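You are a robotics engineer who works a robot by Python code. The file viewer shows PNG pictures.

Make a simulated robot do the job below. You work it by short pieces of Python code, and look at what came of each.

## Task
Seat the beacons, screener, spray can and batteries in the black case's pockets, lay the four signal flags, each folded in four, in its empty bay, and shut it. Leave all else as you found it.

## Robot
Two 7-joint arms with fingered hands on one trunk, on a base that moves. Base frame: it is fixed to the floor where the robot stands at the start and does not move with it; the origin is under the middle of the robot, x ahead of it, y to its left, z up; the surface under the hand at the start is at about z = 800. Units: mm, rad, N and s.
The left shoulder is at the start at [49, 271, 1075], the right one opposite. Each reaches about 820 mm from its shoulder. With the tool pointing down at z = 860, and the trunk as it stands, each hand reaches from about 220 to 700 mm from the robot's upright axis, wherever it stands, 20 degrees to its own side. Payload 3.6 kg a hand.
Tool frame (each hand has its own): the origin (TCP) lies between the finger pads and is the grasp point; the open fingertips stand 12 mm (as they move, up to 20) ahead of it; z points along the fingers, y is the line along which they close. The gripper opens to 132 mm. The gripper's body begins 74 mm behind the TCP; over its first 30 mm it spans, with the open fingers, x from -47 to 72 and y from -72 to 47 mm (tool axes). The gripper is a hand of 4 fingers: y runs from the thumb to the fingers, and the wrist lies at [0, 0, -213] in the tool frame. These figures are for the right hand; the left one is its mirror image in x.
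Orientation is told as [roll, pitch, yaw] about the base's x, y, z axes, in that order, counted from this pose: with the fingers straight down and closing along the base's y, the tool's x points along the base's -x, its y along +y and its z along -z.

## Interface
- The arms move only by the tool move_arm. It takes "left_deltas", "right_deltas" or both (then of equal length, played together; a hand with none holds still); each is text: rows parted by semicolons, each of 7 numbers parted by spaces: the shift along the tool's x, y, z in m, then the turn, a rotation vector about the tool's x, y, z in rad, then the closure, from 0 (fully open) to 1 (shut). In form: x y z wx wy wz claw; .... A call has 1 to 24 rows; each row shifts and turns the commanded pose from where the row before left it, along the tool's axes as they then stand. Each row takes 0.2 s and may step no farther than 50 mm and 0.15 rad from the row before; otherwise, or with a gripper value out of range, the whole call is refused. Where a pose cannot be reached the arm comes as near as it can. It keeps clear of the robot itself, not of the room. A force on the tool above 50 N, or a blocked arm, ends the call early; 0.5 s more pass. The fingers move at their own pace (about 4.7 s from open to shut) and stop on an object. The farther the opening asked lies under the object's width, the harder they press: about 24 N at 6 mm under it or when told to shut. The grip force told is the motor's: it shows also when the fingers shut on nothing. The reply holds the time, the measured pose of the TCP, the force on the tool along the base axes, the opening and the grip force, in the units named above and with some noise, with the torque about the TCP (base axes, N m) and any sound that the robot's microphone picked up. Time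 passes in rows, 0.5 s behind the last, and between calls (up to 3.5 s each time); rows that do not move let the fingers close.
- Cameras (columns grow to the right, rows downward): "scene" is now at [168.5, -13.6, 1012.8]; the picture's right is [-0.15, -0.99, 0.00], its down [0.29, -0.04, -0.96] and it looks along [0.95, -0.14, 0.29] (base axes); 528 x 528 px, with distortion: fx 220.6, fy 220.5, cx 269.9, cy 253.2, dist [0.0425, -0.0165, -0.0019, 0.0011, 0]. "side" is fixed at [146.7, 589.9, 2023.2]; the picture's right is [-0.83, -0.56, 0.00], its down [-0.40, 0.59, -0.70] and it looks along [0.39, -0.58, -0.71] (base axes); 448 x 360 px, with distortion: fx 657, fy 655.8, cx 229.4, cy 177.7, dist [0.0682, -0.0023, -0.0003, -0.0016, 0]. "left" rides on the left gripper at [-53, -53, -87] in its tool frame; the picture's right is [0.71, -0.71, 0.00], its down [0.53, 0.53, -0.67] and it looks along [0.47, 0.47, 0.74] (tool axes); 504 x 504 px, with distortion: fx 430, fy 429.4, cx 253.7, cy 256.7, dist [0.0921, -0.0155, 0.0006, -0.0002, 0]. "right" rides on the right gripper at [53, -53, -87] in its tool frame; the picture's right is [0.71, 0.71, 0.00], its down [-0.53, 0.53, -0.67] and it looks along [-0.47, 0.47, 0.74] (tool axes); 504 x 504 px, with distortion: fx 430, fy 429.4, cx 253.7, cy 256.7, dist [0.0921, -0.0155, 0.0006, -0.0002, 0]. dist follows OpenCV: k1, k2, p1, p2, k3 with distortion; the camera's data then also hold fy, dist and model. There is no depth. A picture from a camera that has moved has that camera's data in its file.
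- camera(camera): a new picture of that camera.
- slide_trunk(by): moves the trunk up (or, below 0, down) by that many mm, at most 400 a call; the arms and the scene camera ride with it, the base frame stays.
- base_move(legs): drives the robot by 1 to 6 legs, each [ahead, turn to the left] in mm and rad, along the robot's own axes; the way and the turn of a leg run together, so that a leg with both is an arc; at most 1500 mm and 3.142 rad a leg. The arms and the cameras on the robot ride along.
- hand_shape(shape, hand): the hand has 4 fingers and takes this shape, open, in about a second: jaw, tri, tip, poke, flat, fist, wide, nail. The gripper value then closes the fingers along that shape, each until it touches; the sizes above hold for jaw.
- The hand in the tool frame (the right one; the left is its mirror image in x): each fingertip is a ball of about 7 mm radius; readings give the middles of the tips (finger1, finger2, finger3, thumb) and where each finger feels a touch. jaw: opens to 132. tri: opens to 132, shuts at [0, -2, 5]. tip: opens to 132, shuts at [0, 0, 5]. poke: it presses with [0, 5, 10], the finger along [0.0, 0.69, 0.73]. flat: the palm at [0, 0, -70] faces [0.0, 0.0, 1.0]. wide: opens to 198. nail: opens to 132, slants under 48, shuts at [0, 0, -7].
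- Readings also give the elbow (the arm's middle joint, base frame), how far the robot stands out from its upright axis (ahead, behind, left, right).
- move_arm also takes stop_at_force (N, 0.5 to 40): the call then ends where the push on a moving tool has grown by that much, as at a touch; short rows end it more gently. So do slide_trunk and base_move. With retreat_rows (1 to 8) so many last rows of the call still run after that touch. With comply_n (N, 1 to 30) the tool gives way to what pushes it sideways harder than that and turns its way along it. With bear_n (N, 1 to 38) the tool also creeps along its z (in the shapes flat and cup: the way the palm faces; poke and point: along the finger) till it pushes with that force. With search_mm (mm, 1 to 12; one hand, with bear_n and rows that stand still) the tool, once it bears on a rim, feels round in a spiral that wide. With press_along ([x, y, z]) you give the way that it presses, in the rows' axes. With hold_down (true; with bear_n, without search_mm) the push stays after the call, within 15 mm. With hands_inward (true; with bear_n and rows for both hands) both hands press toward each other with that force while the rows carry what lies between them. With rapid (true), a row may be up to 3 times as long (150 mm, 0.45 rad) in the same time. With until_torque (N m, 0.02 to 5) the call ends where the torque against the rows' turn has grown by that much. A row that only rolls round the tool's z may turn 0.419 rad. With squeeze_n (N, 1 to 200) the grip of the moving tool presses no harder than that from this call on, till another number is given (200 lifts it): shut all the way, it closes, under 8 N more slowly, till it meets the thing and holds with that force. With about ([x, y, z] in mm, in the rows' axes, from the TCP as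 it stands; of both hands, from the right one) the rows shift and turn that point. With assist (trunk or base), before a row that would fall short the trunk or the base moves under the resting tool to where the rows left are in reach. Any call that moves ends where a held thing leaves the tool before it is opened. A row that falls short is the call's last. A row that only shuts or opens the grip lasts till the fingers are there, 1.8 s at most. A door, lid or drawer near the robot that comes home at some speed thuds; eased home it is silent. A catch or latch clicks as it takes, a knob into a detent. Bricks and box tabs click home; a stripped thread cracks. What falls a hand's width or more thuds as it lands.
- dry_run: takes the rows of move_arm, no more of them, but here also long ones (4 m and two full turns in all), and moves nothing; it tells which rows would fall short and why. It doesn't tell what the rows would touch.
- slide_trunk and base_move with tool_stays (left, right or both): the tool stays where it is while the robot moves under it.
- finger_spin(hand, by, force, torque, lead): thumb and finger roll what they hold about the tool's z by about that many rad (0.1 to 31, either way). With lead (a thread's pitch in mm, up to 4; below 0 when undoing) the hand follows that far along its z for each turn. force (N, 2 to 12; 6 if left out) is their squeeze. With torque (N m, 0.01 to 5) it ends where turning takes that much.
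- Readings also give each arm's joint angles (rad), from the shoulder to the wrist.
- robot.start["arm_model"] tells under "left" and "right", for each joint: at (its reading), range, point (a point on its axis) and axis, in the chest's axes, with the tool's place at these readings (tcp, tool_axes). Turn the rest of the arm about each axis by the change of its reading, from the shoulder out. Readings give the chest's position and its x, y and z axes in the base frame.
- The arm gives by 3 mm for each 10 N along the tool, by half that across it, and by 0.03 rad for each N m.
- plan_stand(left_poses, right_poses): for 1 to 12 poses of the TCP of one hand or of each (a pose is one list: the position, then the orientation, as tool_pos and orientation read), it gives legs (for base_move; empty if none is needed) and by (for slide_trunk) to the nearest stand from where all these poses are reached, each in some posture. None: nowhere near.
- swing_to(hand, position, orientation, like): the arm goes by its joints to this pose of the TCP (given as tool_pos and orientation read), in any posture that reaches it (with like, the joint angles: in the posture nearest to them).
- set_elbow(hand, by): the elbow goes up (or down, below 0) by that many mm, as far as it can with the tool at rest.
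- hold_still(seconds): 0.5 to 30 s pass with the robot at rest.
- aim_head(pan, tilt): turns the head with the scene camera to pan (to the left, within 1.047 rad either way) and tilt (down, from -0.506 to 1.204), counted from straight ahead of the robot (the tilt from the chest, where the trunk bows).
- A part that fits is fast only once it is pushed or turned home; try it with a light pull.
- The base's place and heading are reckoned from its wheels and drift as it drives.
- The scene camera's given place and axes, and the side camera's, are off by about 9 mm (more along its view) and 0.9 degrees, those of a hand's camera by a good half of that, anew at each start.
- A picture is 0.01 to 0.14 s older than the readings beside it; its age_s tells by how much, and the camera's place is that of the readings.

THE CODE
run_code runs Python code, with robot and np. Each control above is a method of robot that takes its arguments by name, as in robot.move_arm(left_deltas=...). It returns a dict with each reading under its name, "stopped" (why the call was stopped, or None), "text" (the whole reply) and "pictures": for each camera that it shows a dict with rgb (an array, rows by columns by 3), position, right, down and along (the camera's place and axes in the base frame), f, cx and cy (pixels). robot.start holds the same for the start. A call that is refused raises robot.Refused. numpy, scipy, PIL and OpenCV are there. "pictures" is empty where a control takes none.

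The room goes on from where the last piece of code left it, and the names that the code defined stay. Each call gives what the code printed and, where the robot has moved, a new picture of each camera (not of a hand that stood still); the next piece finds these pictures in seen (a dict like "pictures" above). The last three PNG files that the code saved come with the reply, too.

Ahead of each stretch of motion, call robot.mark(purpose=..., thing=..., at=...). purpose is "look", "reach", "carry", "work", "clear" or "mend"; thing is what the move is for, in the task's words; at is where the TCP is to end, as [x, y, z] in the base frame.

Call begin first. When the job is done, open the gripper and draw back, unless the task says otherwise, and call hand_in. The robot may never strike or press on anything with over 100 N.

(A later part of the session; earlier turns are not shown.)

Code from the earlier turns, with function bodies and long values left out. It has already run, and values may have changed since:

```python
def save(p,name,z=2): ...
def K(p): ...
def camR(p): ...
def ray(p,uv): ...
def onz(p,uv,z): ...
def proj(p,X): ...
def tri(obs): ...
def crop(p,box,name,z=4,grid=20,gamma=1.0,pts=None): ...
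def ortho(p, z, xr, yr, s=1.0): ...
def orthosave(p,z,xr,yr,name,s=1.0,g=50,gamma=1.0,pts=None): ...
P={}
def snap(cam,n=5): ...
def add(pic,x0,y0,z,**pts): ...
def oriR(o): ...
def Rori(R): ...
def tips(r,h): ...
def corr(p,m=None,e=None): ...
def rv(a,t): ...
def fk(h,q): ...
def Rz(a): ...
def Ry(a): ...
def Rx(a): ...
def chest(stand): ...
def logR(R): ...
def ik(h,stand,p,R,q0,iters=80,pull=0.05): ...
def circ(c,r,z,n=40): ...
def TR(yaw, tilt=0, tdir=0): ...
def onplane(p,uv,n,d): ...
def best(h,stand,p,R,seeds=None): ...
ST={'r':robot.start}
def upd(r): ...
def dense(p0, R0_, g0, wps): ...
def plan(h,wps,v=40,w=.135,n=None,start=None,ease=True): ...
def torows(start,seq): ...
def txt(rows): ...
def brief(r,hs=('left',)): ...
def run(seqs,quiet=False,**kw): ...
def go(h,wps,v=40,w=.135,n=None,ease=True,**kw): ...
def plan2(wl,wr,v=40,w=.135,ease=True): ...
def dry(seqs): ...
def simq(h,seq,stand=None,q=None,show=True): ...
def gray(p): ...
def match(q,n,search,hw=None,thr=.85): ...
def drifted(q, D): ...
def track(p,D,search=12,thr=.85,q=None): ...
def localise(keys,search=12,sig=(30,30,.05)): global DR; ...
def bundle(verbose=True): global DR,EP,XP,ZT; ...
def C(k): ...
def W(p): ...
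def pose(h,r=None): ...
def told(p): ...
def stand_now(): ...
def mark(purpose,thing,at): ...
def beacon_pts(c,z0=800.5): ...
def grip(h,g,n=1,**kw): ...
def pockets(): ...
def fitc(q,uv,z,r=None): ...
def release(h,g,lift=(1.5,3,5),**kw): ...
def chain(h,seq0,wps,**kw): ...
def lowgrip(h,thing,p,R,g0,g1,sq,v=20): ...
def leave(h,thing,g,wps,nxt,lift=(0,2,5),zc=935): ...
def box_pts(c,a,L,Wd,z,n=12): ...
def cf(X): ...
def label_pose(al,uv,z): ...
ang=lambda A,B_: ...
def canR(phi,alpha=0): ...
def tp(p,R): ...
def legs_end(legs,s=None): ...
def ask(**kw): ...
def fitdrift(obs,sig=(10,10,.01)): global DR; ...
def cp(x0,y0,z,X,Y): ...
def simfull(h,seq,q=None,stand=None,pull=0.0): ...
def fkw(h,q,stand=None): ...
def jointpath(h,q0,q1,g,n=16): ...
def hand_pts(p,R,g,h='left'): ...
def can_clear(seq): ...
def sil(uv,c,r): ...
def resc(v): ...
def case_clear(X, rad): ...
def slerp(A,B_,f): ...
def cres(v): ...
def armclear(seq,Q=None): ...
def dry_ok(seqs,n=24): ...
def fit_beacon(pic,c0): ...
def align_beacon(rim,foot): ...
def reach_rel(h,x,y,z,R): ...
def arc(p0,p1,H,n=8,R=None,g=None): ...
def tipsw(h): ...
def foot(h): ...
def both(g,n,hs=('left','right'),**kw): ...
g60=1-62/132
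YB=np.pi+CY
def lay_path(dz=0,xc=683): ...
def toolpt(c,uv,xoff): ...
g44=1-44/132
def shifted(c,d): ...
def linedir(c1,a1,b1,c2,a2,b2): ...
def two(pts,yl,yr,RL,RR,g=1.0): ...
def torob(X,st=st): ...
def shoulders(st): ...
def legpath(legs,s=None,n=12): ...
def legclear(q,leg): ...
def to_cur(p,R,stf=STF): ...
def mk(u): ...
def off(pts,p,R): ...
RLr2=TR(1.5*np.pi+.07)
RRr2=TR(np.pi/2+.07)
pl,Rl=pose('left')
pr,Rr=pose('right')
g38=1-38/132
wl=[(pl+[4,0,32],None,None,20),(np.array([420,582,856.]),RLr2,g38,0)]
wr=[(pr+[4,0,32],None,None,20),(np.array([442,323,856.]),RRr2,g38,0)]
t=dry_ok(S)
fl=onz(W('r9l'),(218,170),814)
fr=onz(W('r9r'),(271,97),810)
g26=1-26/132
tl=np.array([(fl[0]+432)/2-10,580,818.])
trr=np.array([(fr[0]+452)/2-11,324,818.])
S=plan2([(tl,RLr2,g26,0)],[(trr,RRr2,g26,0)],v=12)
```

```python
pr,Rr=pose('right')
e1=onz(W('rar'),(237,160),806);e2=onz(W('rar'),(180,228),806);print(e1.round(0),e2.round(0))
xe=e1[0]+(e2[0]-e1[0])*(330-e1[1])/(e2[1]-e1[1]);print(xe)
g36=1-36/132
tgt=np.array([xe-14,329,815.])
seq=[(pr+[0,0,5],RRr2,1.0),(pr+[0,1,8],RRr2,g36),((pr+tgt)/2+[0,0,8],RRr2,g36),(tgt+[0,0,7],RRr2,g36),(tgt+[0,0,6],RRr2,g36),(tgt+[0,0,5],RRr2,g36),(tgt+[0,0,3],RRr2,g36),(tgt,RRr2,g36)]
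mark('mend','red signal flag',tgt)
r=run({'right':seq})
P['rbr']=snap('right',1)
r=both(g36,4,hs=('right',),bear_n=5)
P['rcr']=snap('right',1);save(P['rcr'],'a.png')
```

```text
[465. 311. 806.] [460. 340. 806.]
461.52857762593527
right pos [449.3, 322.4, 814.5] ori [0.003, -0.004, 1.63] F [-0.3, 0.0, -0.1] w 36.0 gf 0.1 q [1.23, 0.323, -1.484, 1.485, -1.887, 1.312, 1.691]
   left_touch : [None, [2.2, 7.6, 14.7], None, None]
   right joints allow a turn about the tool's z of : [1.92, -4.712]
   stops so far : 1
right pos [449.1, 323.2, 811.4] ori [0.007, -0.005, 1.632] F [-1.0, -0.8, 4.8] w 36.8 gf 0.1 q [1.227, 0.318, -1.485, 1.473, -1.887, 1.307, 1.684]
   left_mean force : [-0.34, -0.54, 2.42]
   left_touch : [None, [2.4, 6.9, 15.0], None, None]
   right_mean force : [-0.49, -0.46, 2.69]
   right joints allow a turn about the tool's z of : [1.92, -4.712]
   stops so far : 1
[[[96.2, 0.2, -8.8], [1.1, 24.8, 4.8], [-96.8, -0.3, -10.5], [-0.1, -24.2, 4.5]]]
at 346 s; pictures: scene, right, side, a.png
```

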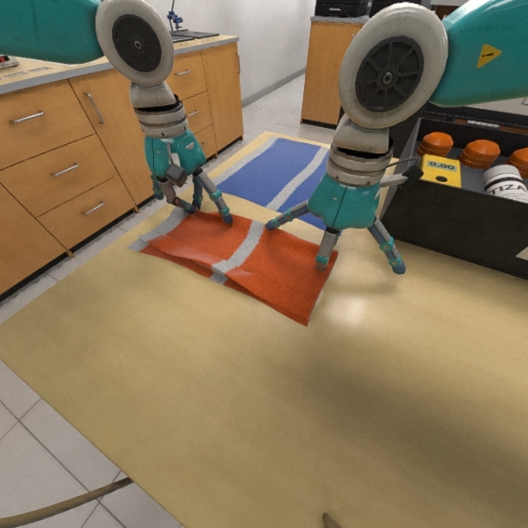

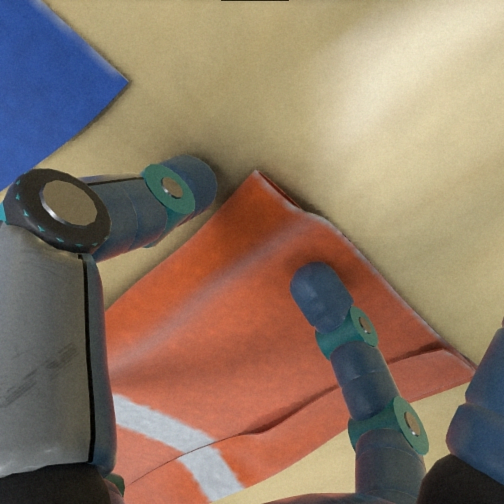

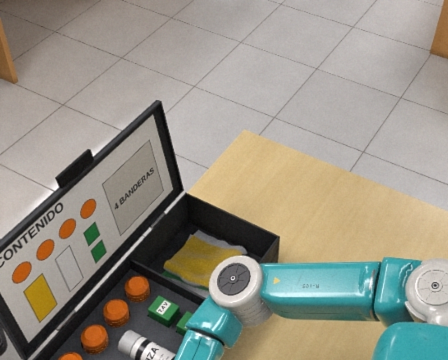

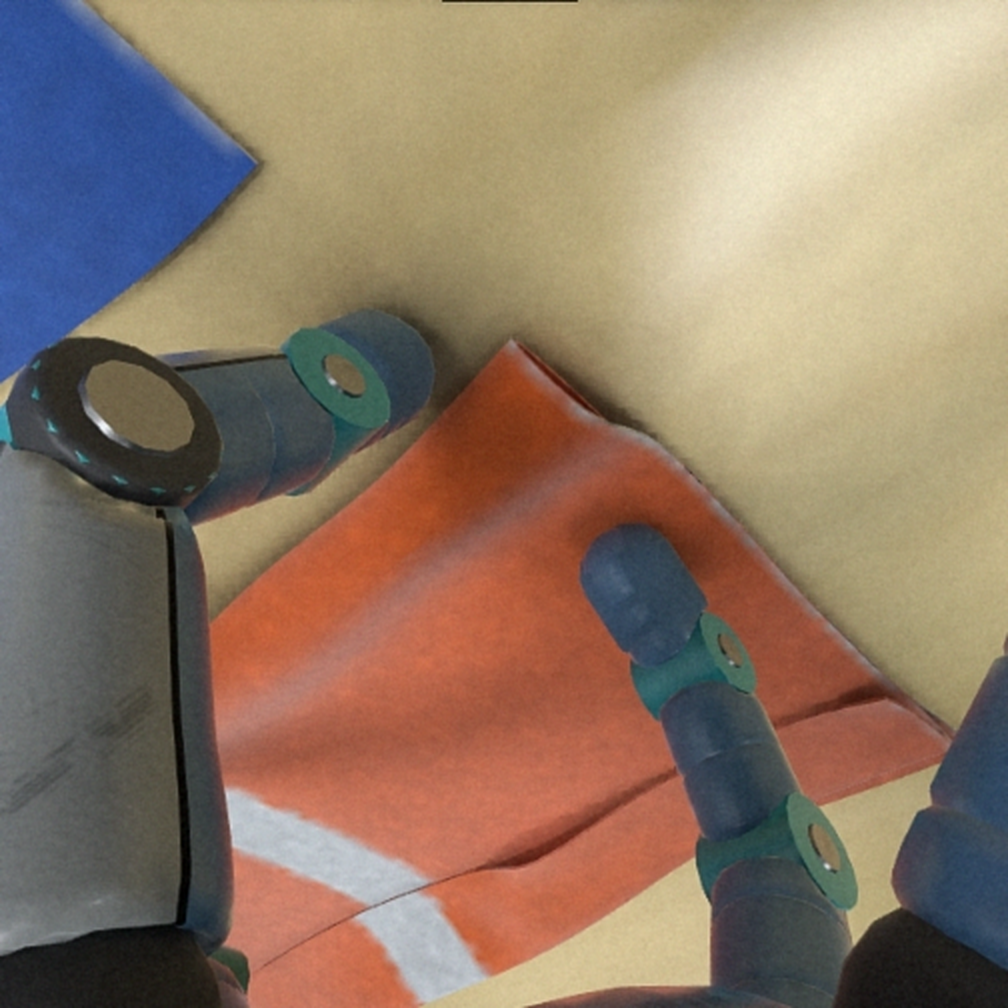

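```python
r=both(1.0,2,hs=('right',),bear_n=5)
P['rdr']=snap('right',1);P['rd']=snap('scene',2);save(P['rdr'],'a.png');print(pose('left')[0],pose('right')[0])
```

```text
right pos [449.6, 323.4, 810.4] ori [0.004, -0.006, 1.63] F [0.2, 0.3, 4.4] w 6.6 gf 23.8 q [1.225, 0.316, -1.487, 1.471, -1.892, 1.306, 1.684]
   left_mean force : [-0.15, -0.66, 2.74]
   left_touch : [None, [2.0, 7.8, 15.1], None, None]
   right_mean force : [0.37, 0.32, 4.54]
   right joints allow a turn about the tool's z of : [1.92, -4.712]
   stops so far : 1
[[[76.9, -0.5, 3.1], [0.0, 13.0, 3.1], [-76.0, -0.4, 4.5], [0.3, -0.6, 2.8]]]
[421.465 579.821 813.3  ] [448.201 328.959 810.4  ]
at 349 s; pictures: scene, right, side, a.png
```

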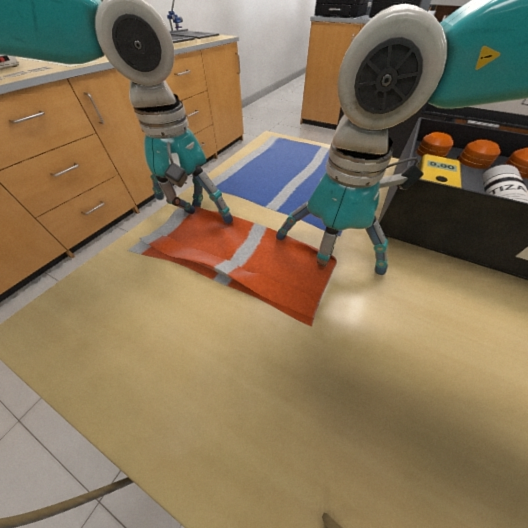

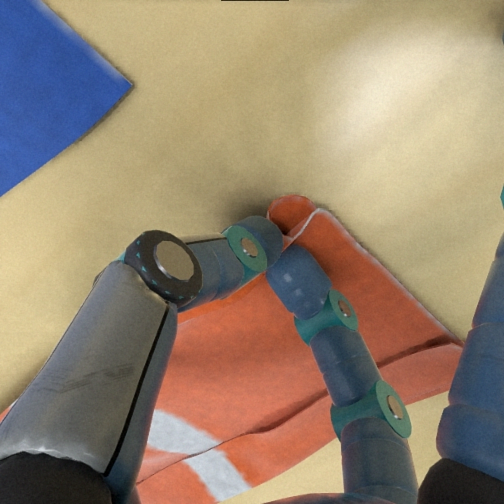

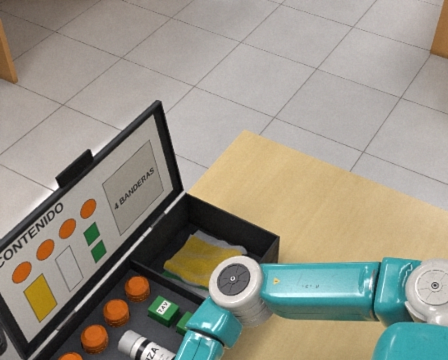

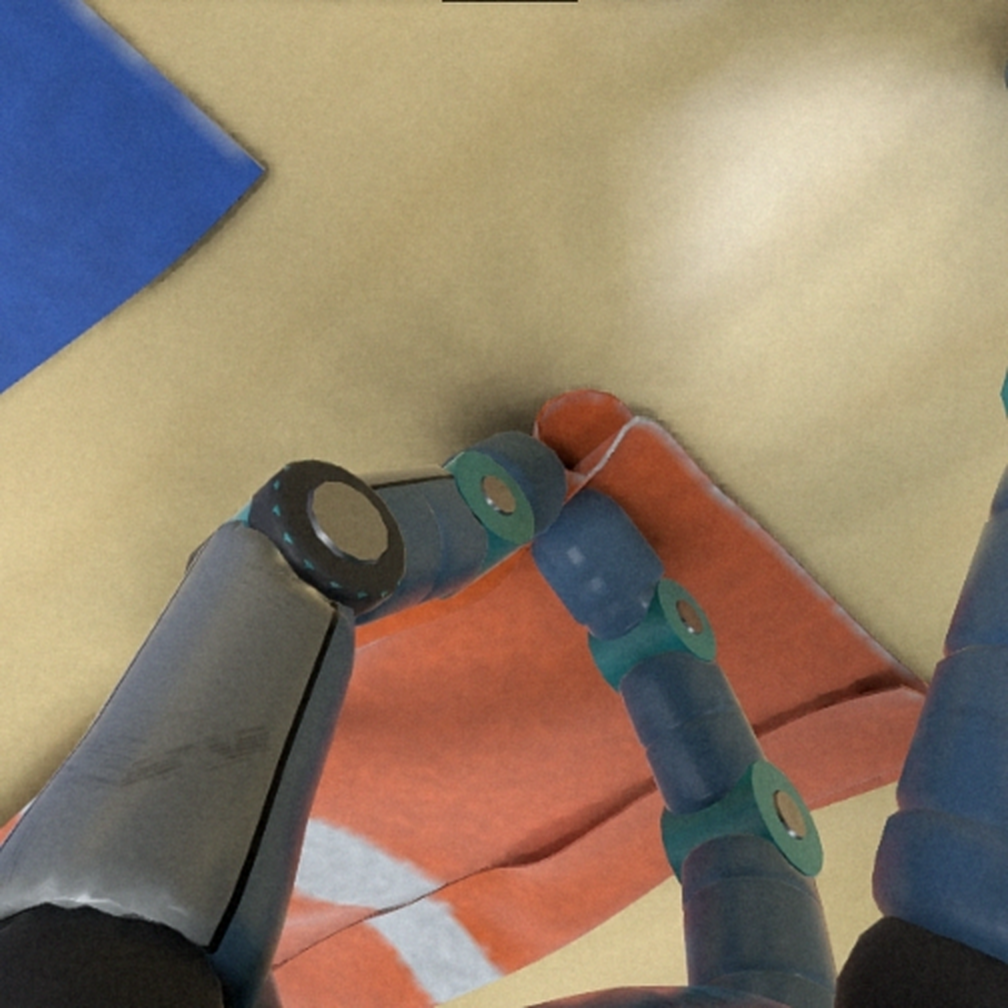

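```python
pl0=pose('left')[0];pr0=pose('right')[0]
pts=[(2,0,880,25),(14,0,962,0)]
S=plan2(off(pts,pl0,RLr2),off(pts,pr0,RRr2),v=16);t=dry_ok(S);print(t)
mark('mend','red signal flag',S['right'][-1][0])
r=run(S)
```

```text
every row is in reach
left pos [438.7, 575.7, 960.9] ori [-0.002, 0.003, -1.506] F [0.3, -0.6, -0.4] w 0.0 gf 24.3 q [1.175, 0.918, -1.089, 1.744, 1.431, -1.595, 0.782]
right pos [462.9, 324.1, 959.5] ori [0.002, 0.004, 1.637] F [0.1, 0.0, 0.0] w 6.6 gf 24.2 q [1.442, 0.438, -1.306, 1.632, -1.669, 1.527, 1.712]
   left joints allow a turn about the tool's z of : [3.665, -2.269]
   right joints allow a turn about the tool's z of : [1.222, -4.712]
   stops so far : 1
at 351 s; pictures: scene, right, left, side
```

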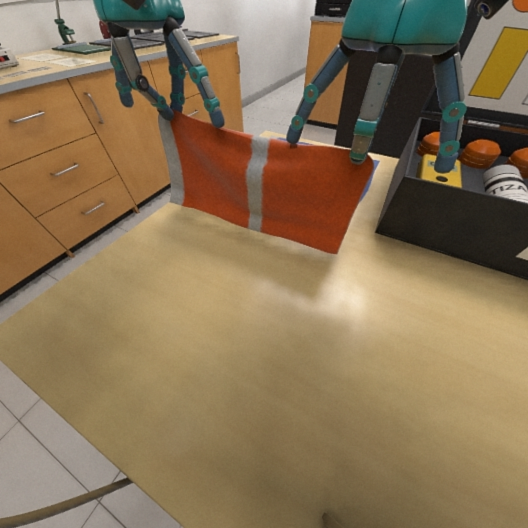

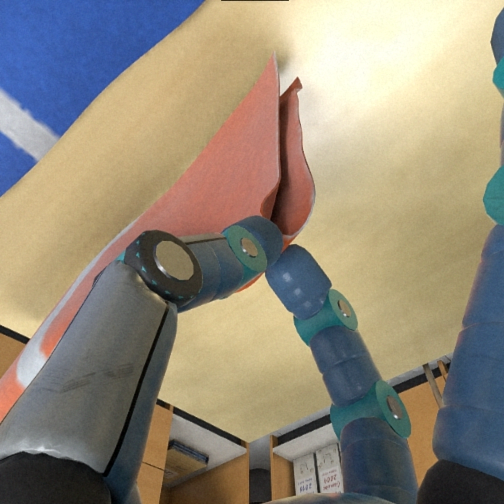

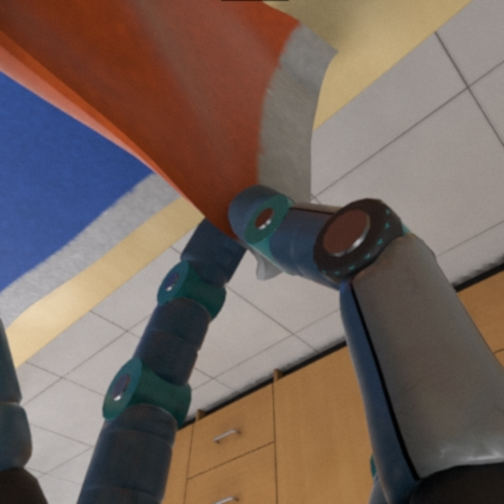

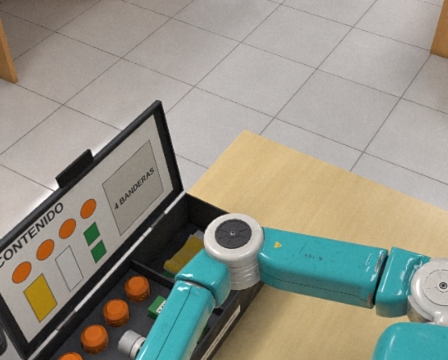

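```python
P['re']=snap('scene',2);P['rel']=snap('left',2);P['rer']=snap('right',2);crop(P['re'],(130,60,400,290),'a.png',z=4,grid=20);save(P['rer'],'b.png')
```

```text
at 352 s; pictures: a.png, b.png
```

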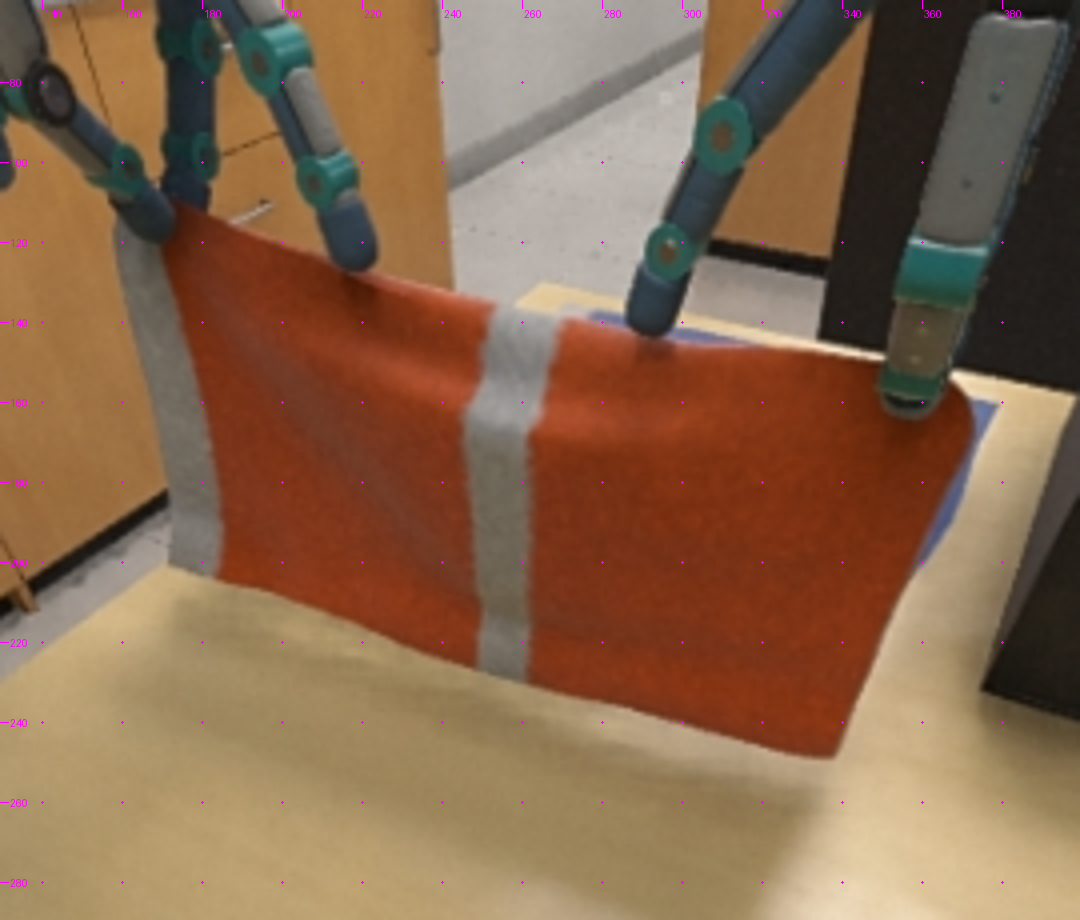

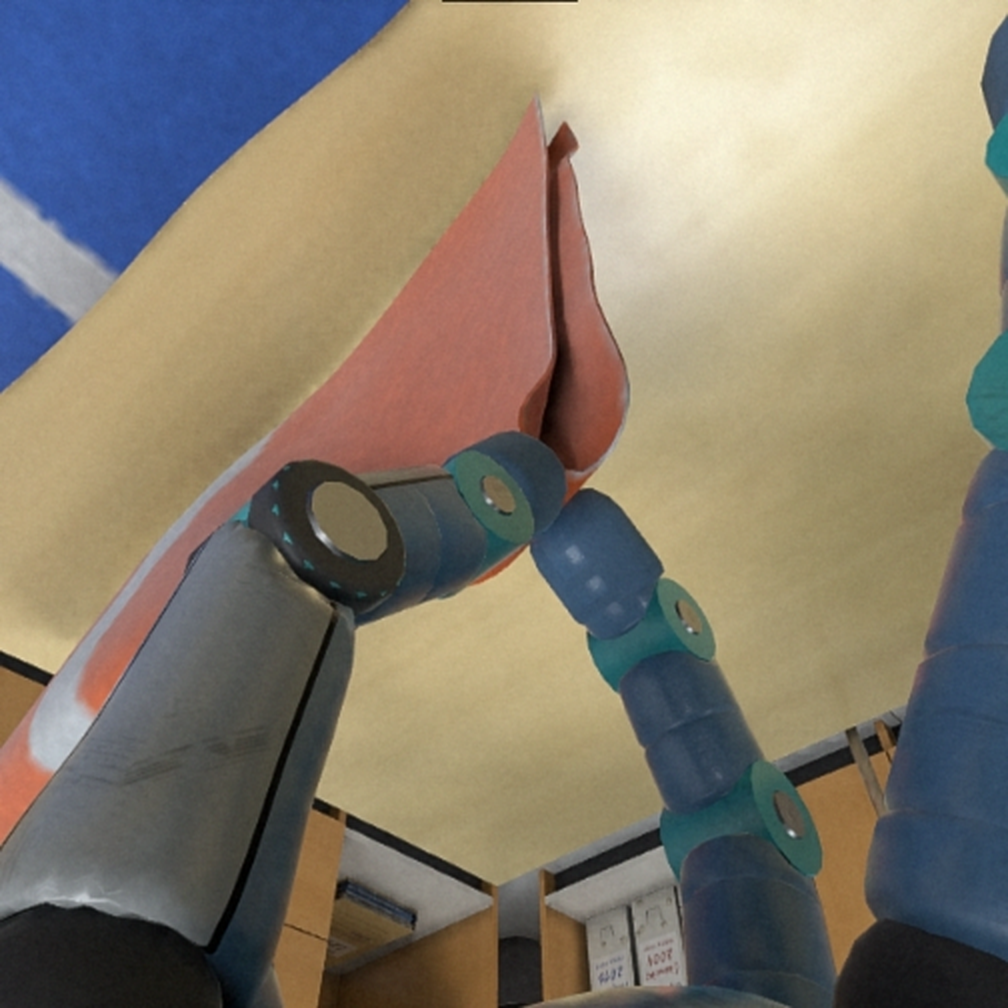

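```python
pl0=pose('left')[0];pr0=pose('right')[0]
pts=[(-14,0,938,15),(-68,0,888,30),(-112,0,848,12),(-126,0,828,0)]
S=plan2(off(pts,pl0,RLr2),off(pts,pr0,RRr2),v=15);t=dry_ok(S);print(t)
mark('mend','red signal flag',S['right'][-1][0])
if 'every row' in t:
    r=run(S)
    P['rf']=snap('scene',2);orthosave(W('rf'),806,(240,560),(240,660),'a.png',s=2.3,g=50)
```

```text
every row is in reach
left pos [313.1, 570.4, 828.4] ori [-0.002, 0.002, -1.517] F [0.4, -0.4, -0.3] w 0.0 gf 24.4 q [0.831, 1.058, -1.232, 2.089, 1.112, -1.365, 0.955]
right pos [337.4, 319.1, 828.2] ori [-0.003, -0.002, 1.63] F [0.2, 0.1, 0.3] w 6.6 gf 23.5 q [1.23, 0.246, -1.538, 1.782, -1.984, 1.401, 2.07]
   left joints allow a turn about the tool's z of : [4.189, -2.443]
   right joints allow a turn about the tool's z of : [1.396, -5.236]
   stops so far : 1
at 355 s; pictures: scene, right, left, side, a.png
```

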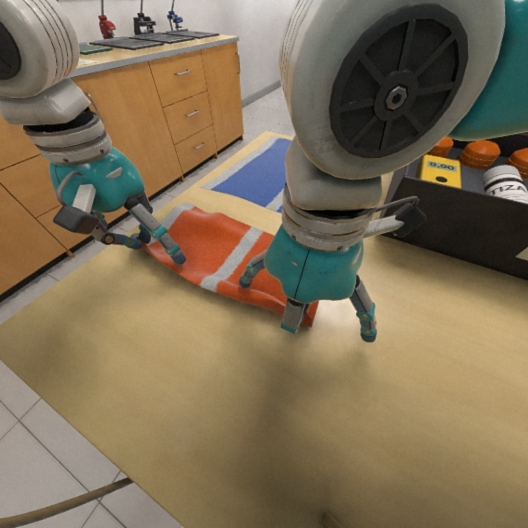

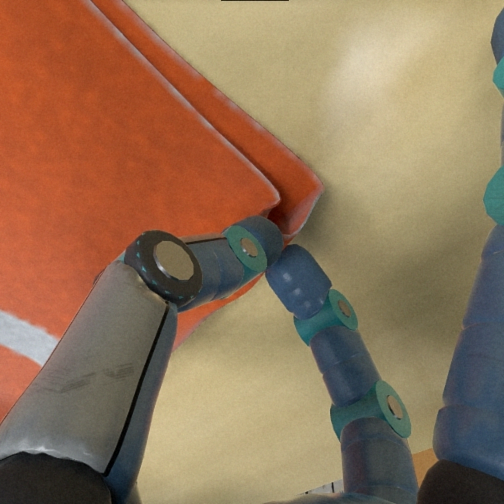

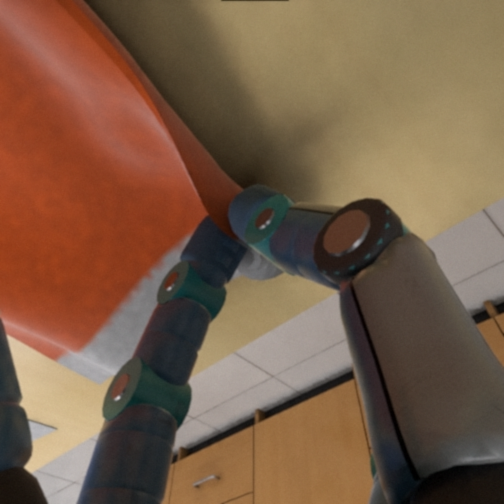

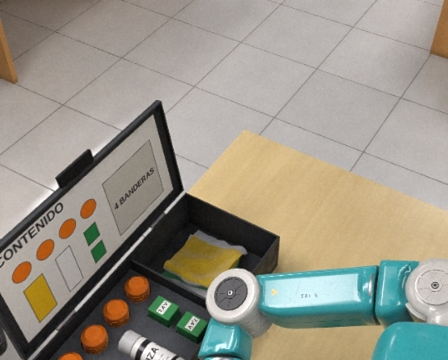

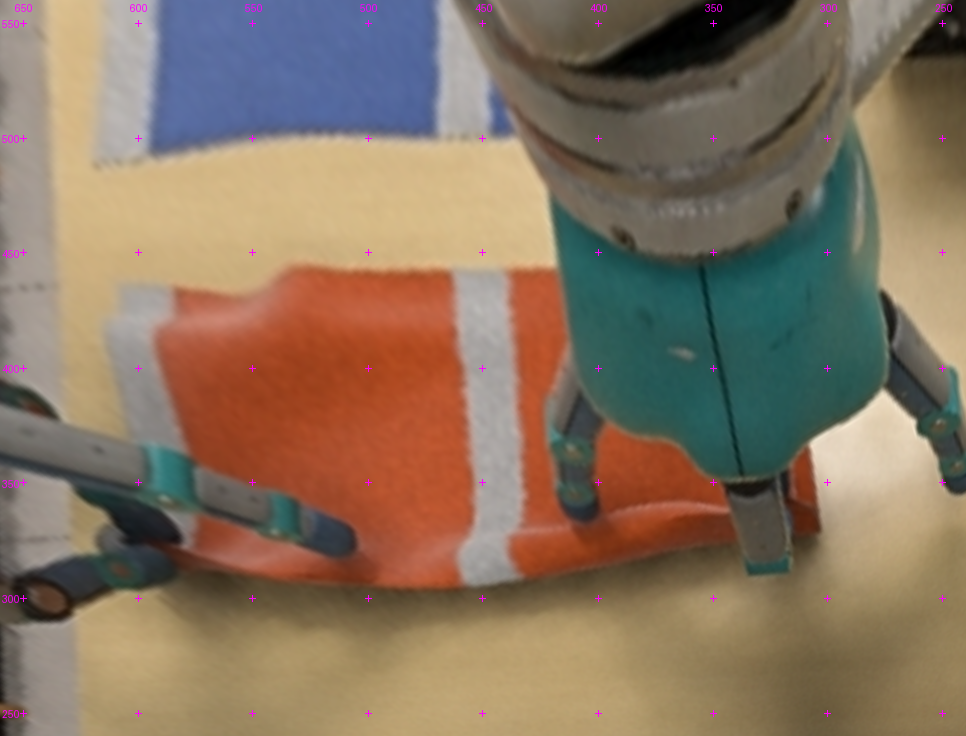

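```python
P['rg']=snap('scene',8);P['rgl']=snap('left',6)
crop(P['rg'],(135,185,285,305),'a.png',z=7,grid=10);crop(P['rgl'],(0,220,200,420),'b.png',z=5,grid=20)
```

```text
at 355 s; pictures: a.png, b.png
```

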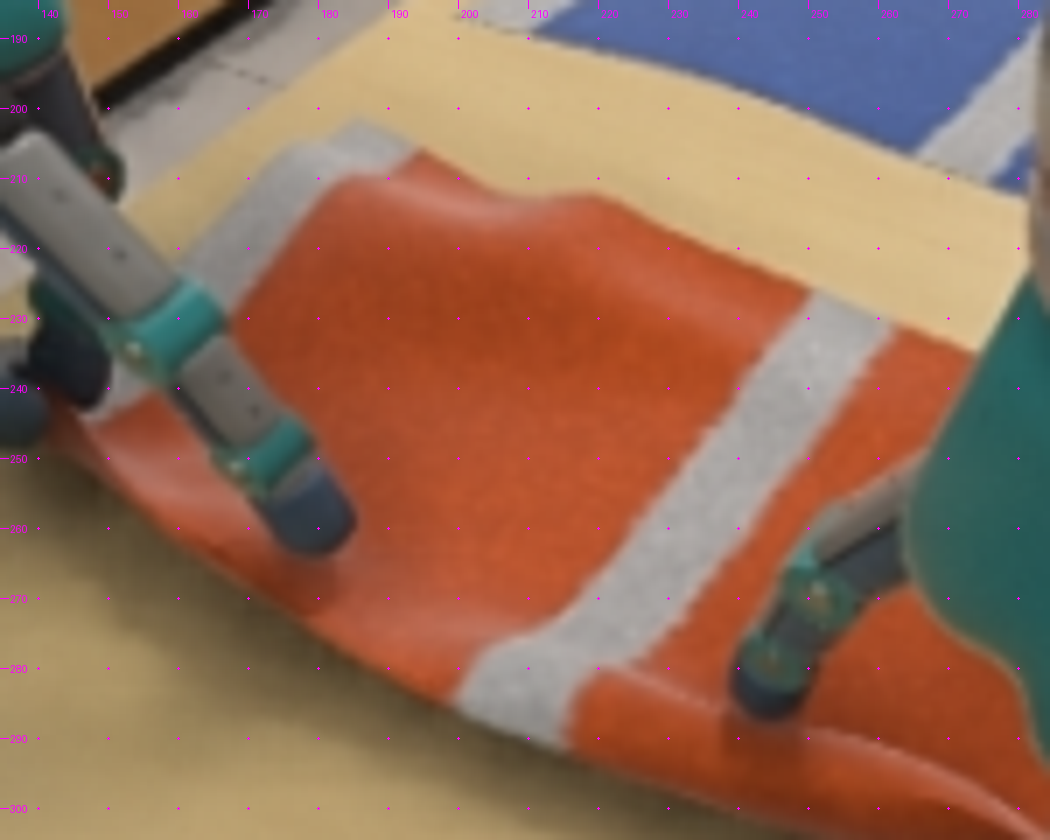

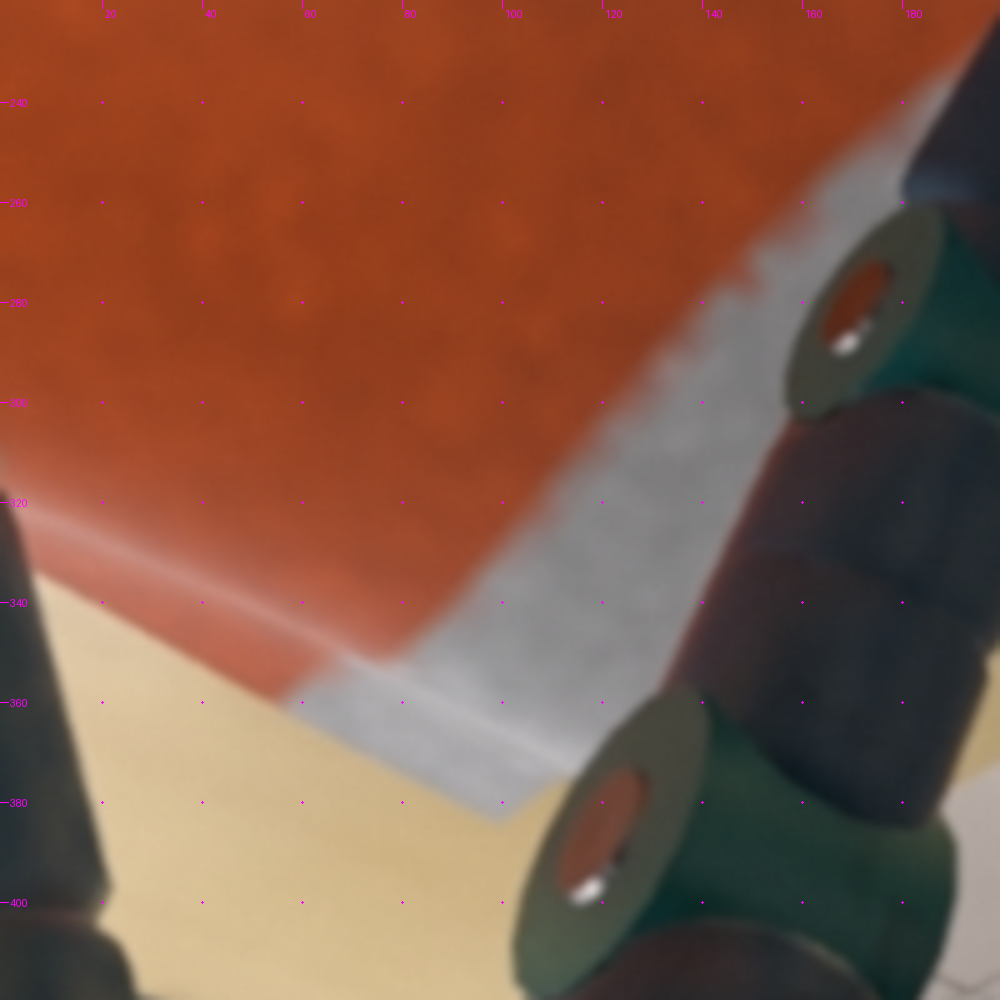

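```python
pl0=pose('left')[0];pr0=pose('right')[0];print(pl0,pr0)
L0=np.linalg.norm((pl0-pr0)[:2])
nr=pr0+[-24,0,2];xl=pl0[0]-48;nl=np.array([xl,nr[1]+np.sqrt(L0**2-(xl-nr[0])**2),830.])
ya=np.arctan2(nr[0]-nl[0],nl[1]-nr[1]);print(nl,nr,ya)
S=plan2([(nl,TR(1.5*np.pi+ya-.03),1.0,0)],[(nr,TR(np.pi/2+ya-.03),1.0,0)],v=10);t=dry_ok(S);print(t)
if 'every row' in t:
    r=run(S)
    P['rh']=snap('scene',4);orthosave(W('rh'),806,(200,520),(240,660),'a.png',s=2.3,g=50);crop(P['rh'],(90,185,285,330),'b.png',z=5,grid=20)
```

```text
[309.408 574.678 828.4  ] [336.046 323.615 828.2  ]
[261.408 570.957 830.   ] [312.046 323.615 830.2  ] 0.2019380138319883
every row is in reach
left pos [264.4, 567.6, 829.7] ori [0.0, 0.0, -1.409] F [0.5, -0.5, -0.5] w 0.0 gf 24.6 q [0.742, 1.143, -1.223, 2.253, 1.042, -1.365, 1.133]
right pos [313.2, 319.1, 829.6] ori [0.0, 0.0, 1.733] F [0.0, 0.1, -0.2] w 6.6 gf 23.8 q [1.237, 0.211, -1.557, 1.819, -1.991, 1.41, 2.04]
   left joints allow a turn about the tool's z of : [4.712, -2.443]
   right joints allow a turn about the tool's z of : [1.396, -5.061]
   stops so far : 1
at 357 s; pictures: scene, right, left, side, a.png, b.png
```

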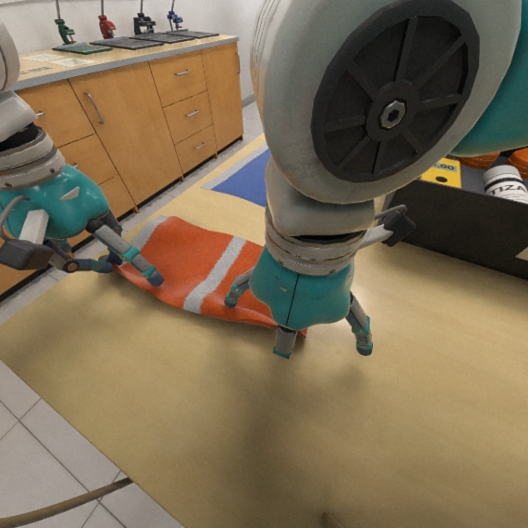

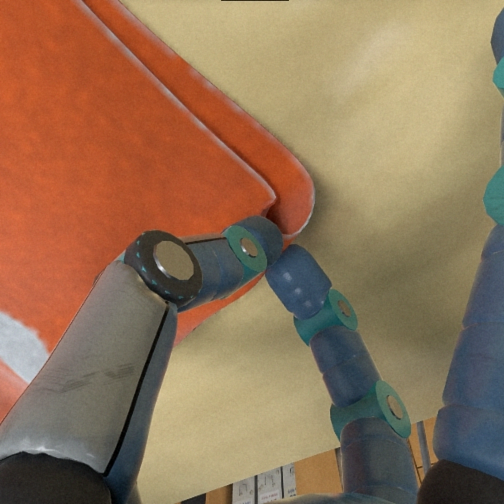

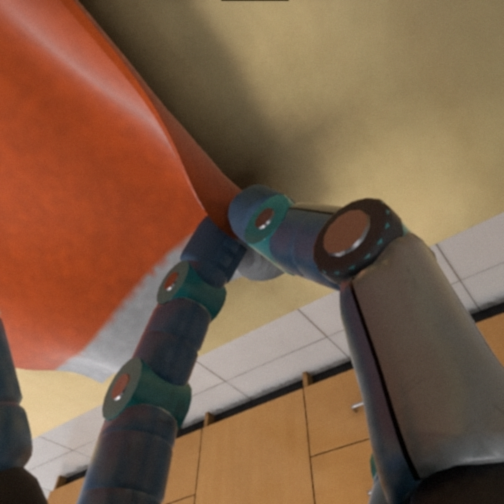

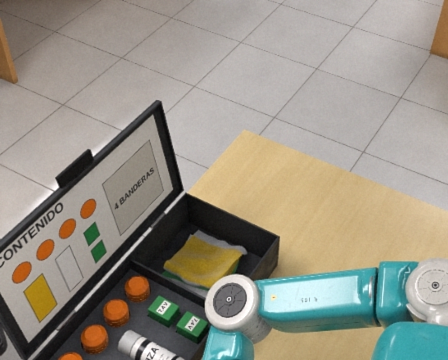

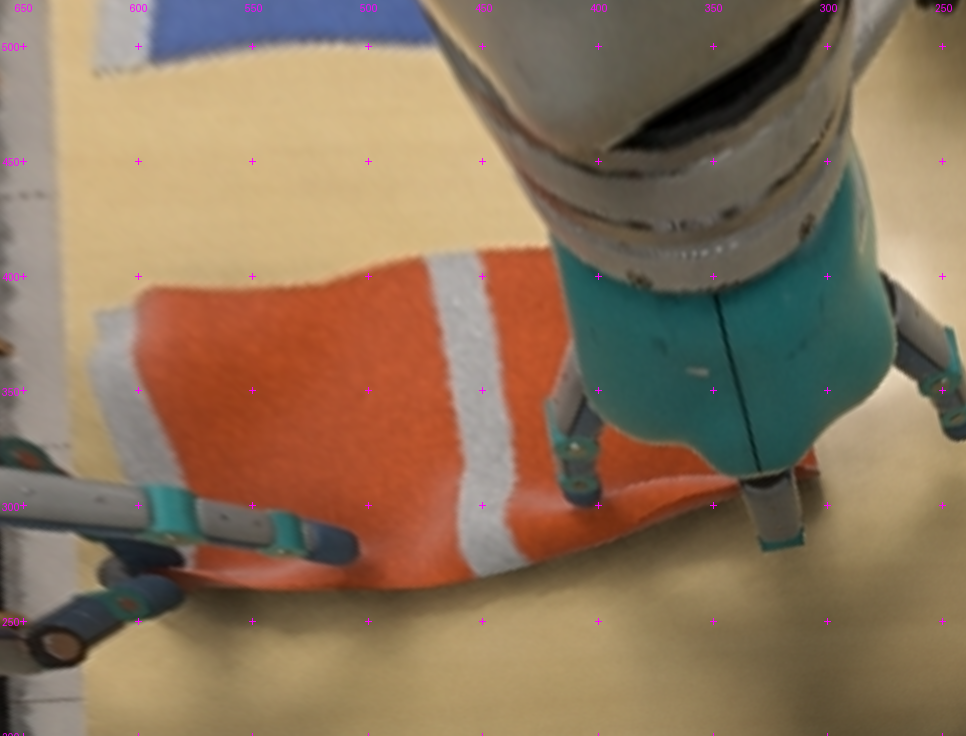

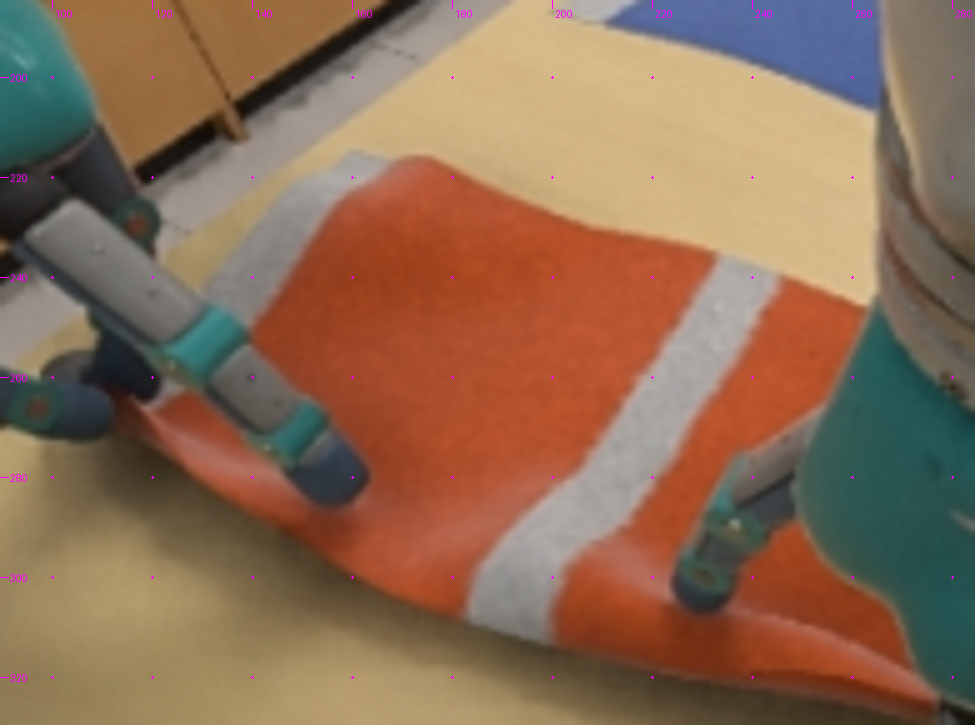

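```python
pl,Rl=pose('left');pr,Rr=pose('right')
mark('clear','red signal flag',pr+[0,0,-4])
r=run({'left':[(pl+[-.5*i,0,-.8*i],Rl,g44) for i in range(1,7)],'right':[(pr+[-.2*i,0,-.8*i],Rr,g44) for i in range(1,7)]},quiet=True)
pl,Rl=pose('left');pr,Rr=pose('right')
RPr=TR(np.pi+0.16)
wl=[(pl+[0,3,45],None,None,25),(np.array([400,720,925.]),TR(1.5*np.pi),g36,0)]
wr=[(pr+[6,0,40],None,None,25),(np.array([352,455,860.]),RPr,g60,0)]
S=plan2(wl,wr,v=30,w=.14);t=dry_ok(S);print(t,[round(float(np.linalg.norm((a[0]-b[0])[:2]))) for a,b in zip(S['left'],S['right'])])
for h in S:
    Q,E,PT=simfull(h,S[h]);print(h,Q[-1].round(2),E.max().round(1))
if 'every row' in t:
    mark('reach','red signal flag',[352,455,860])
    r=run(S)
    P['ri']=snap('scene',4);P['rir']=snap('right',2);orthosave(W('ri'),806,(200,520),(240,660),'a.png',s=2.3,g=50)
```

```text
right hand would fall short: row 14 (row 14: the arm would meet the robot's body; short by 4.0 mm and 0.035 rad; the last pose is in reach with the trunk moved by -50.0 mm; with assist the robot looks for a place from which the rows are in reach) [255, 253, 249, 249, 250, 251, 252, 254, 256, 259, 262, 265, 268, 269]
left [ 1.03  1.19 -1.09  1.65  1.46 -1.43  0.34] 0.0
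right [ 1.48 -0.1  -1.52  1.17 -1.71  1.32  0.17] 0.0
at 359 s; pictures: scene, right, left, side
```

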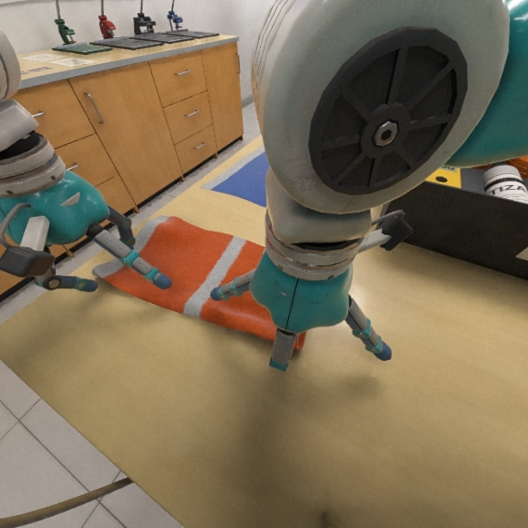

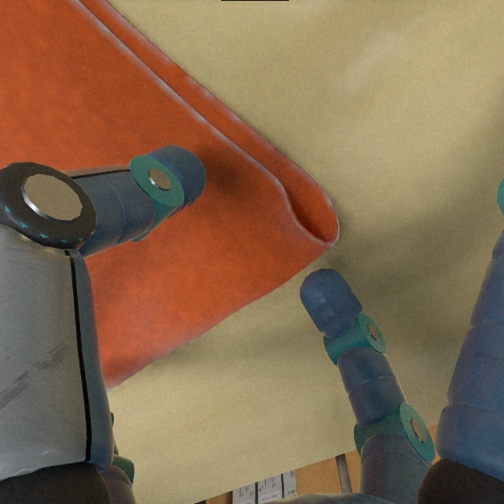

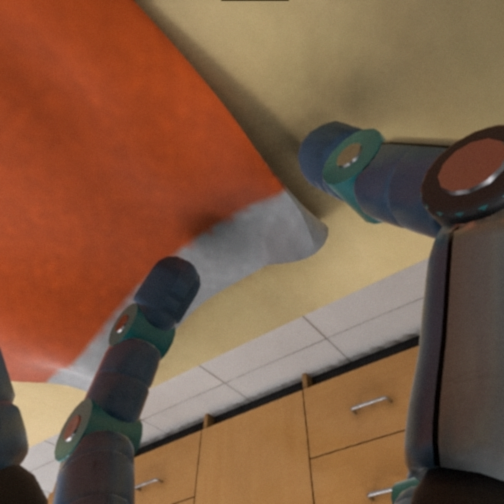

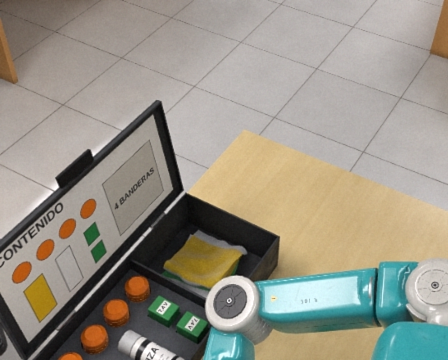

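```python
P['ri']=snap('scene',4);orthosave(W('ri'),808,(180,500),(240,660),'a.png',s=2.3,g=50)
pr,Rr=pose('right')
def test(wr,v=30):
    s=plan('right',wr,v=v,w=.14);return dry_ok({'right':s})
for cx,cy in ((335,456),(345,452)):
  for R_ in (TR(np.pi+0.16),TR(np.pi+0.16,0.1,np.pi/2)):
    print(cx,test([(pr+[6,0,40],None,None,25),(np.array([cx,cy,858.]),R_,g60,5),(np.array([cx,cy,812.]),R_,g60,0)]))
print(ST['r']['right_elbow'],ST['r']['chest position'])
print(ask(right_poses=[tp(np.array([335,456,812.]),RPr),tp(np.array([350,450,960.]),RPr),tp(np.array([680,48,1046.]),TR(YB,.34,np.pi/2)),tp(np.array([686,-150,890.]),TR(YB,.25,np.pi/2))]))
```

```text
335 right hand would fall short: row 14, 15, 16 (row 14: the arm would meet the robot's body; short by 17.0 mm and 0.07 rad; the last pose is in reach with the trunk moved by -150.0 mm; with assist the robot looks for a place from which the rows are in reach)
335 every row is in reach
345 right hand would fall short: row 14, 15, 16 (row 14: the arm would meet the robot's body; short by 8.0 mm and 0.035 rad; the last pose is in reach with the trunk moved by -100.0 mm; with assist the robot looks for a place from which the rows are in reach)
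345 every row is in reach
[456.9, 75.0, 1100.0] [67.0, 216.0, 1204.8]
legs: [[0.0, 0.262]] by: -100.0 -> (65, 216, np.float64(0.59))
None
at 359 s; pictures: scene, side, a.png
```

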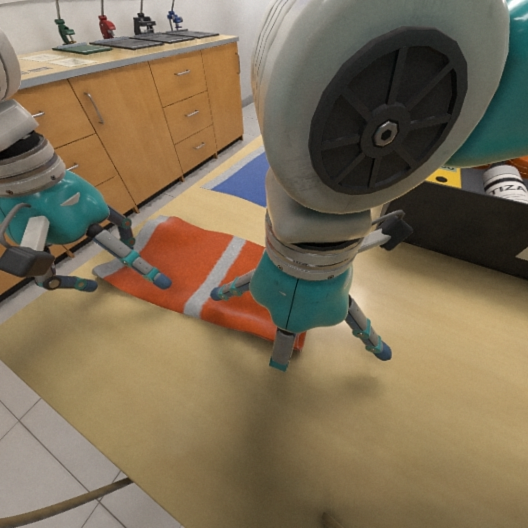

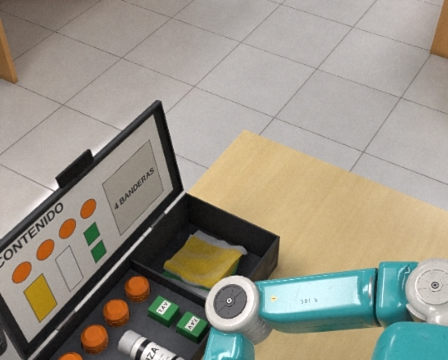

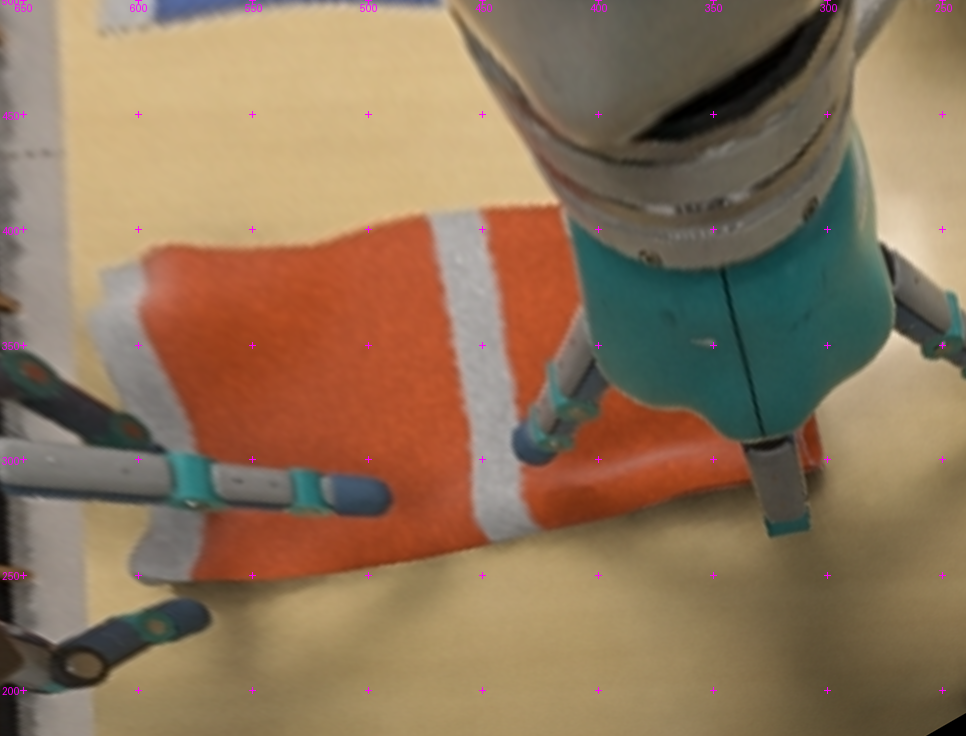

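```python
X,e=tri([(W('y9r'),(261,218)),(W('yar'),(380,317))]);print(X.round(0),e,torob(X,(63.7,-300.5,-0.511,1250)).round(0))
X,e=tri([(W('y9r'),(261,395)),(W('y8r'),(261,395))]) if False else (None,None)
res={}
for cx,cy in ((340,458),(348,459)):
  for tl_,td in ((0.03,np.pi/2),(0.05,np.pi/2),(0.07,np.pi/2),(0.06,np.pi),(0.1,np.pi),(0.06,2.4),(0.08,2.4),(0.06,0),(0.1,0.5)):
    R_=TR(np.pi+0.16,tl_,td)
    t=test([(pr+[6,0,40],None,None,25),(np.array([cx,cy,858.]),R_,g60,5),(np.array([cx,cy,812.]),R_,g60,0)])
    print(cx,tl_,round(td,1),t[:20] if 'every' in t else t[t.find('short by'):t.find('short by')+32])
```

```text
[ 258. -216. 1045.] [np.float64(0.15349081020058003), np.float64(0.15349081020083266)] [128. 168.]
340 0.03 1.6 short by 12.0 mm and 0.052 rad; 
340 0.05 1.6 short by 4.0 mm and 0.017 rad; t
340 0.07 1.6 short by 9.0 mm and 0.0 rad; the
340 0.06 3.1 short by 16.0 mm and 0.07 rad; t
340 0.1 3.1 short by 12.0 mm and 0.052 rad; 
340 0.06 2.4 short by 18.0 mm and 0.0 rad; th
340 0.08 2.4 short by 8.0 mm and 0.0 rad; the
340 0.06 0 short by 10.0 mm and 0.122 rad; 
340 0.1 0.5 short by 11.0 mm and 0.052 rad; 
348 0.03 1.6 short by 8.0 mm and 0.035 rad; t
348 0.05 1.6 short by 20.0 mm and 0.0 rad; th
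348 0.07 1.6 every row is in reac
348 0.06 3.1 short by 15.0 mm and 0.052 rad; 
348 0.1 3.1 short by 11.0 mm and 0.052 rad; 
348 0.06 2.4 short by 21.0 mm and 0.0 rad; th
348 0.08 2.4 short by 7.0 mm and 0.0 rad; the
348 0.06 0 short by 8.0 mm and 0.087 rad; t
348 0.1 0.5 short by 15.0 mm and 0.052 rad;
at 359 s; pictures: scene, side
```

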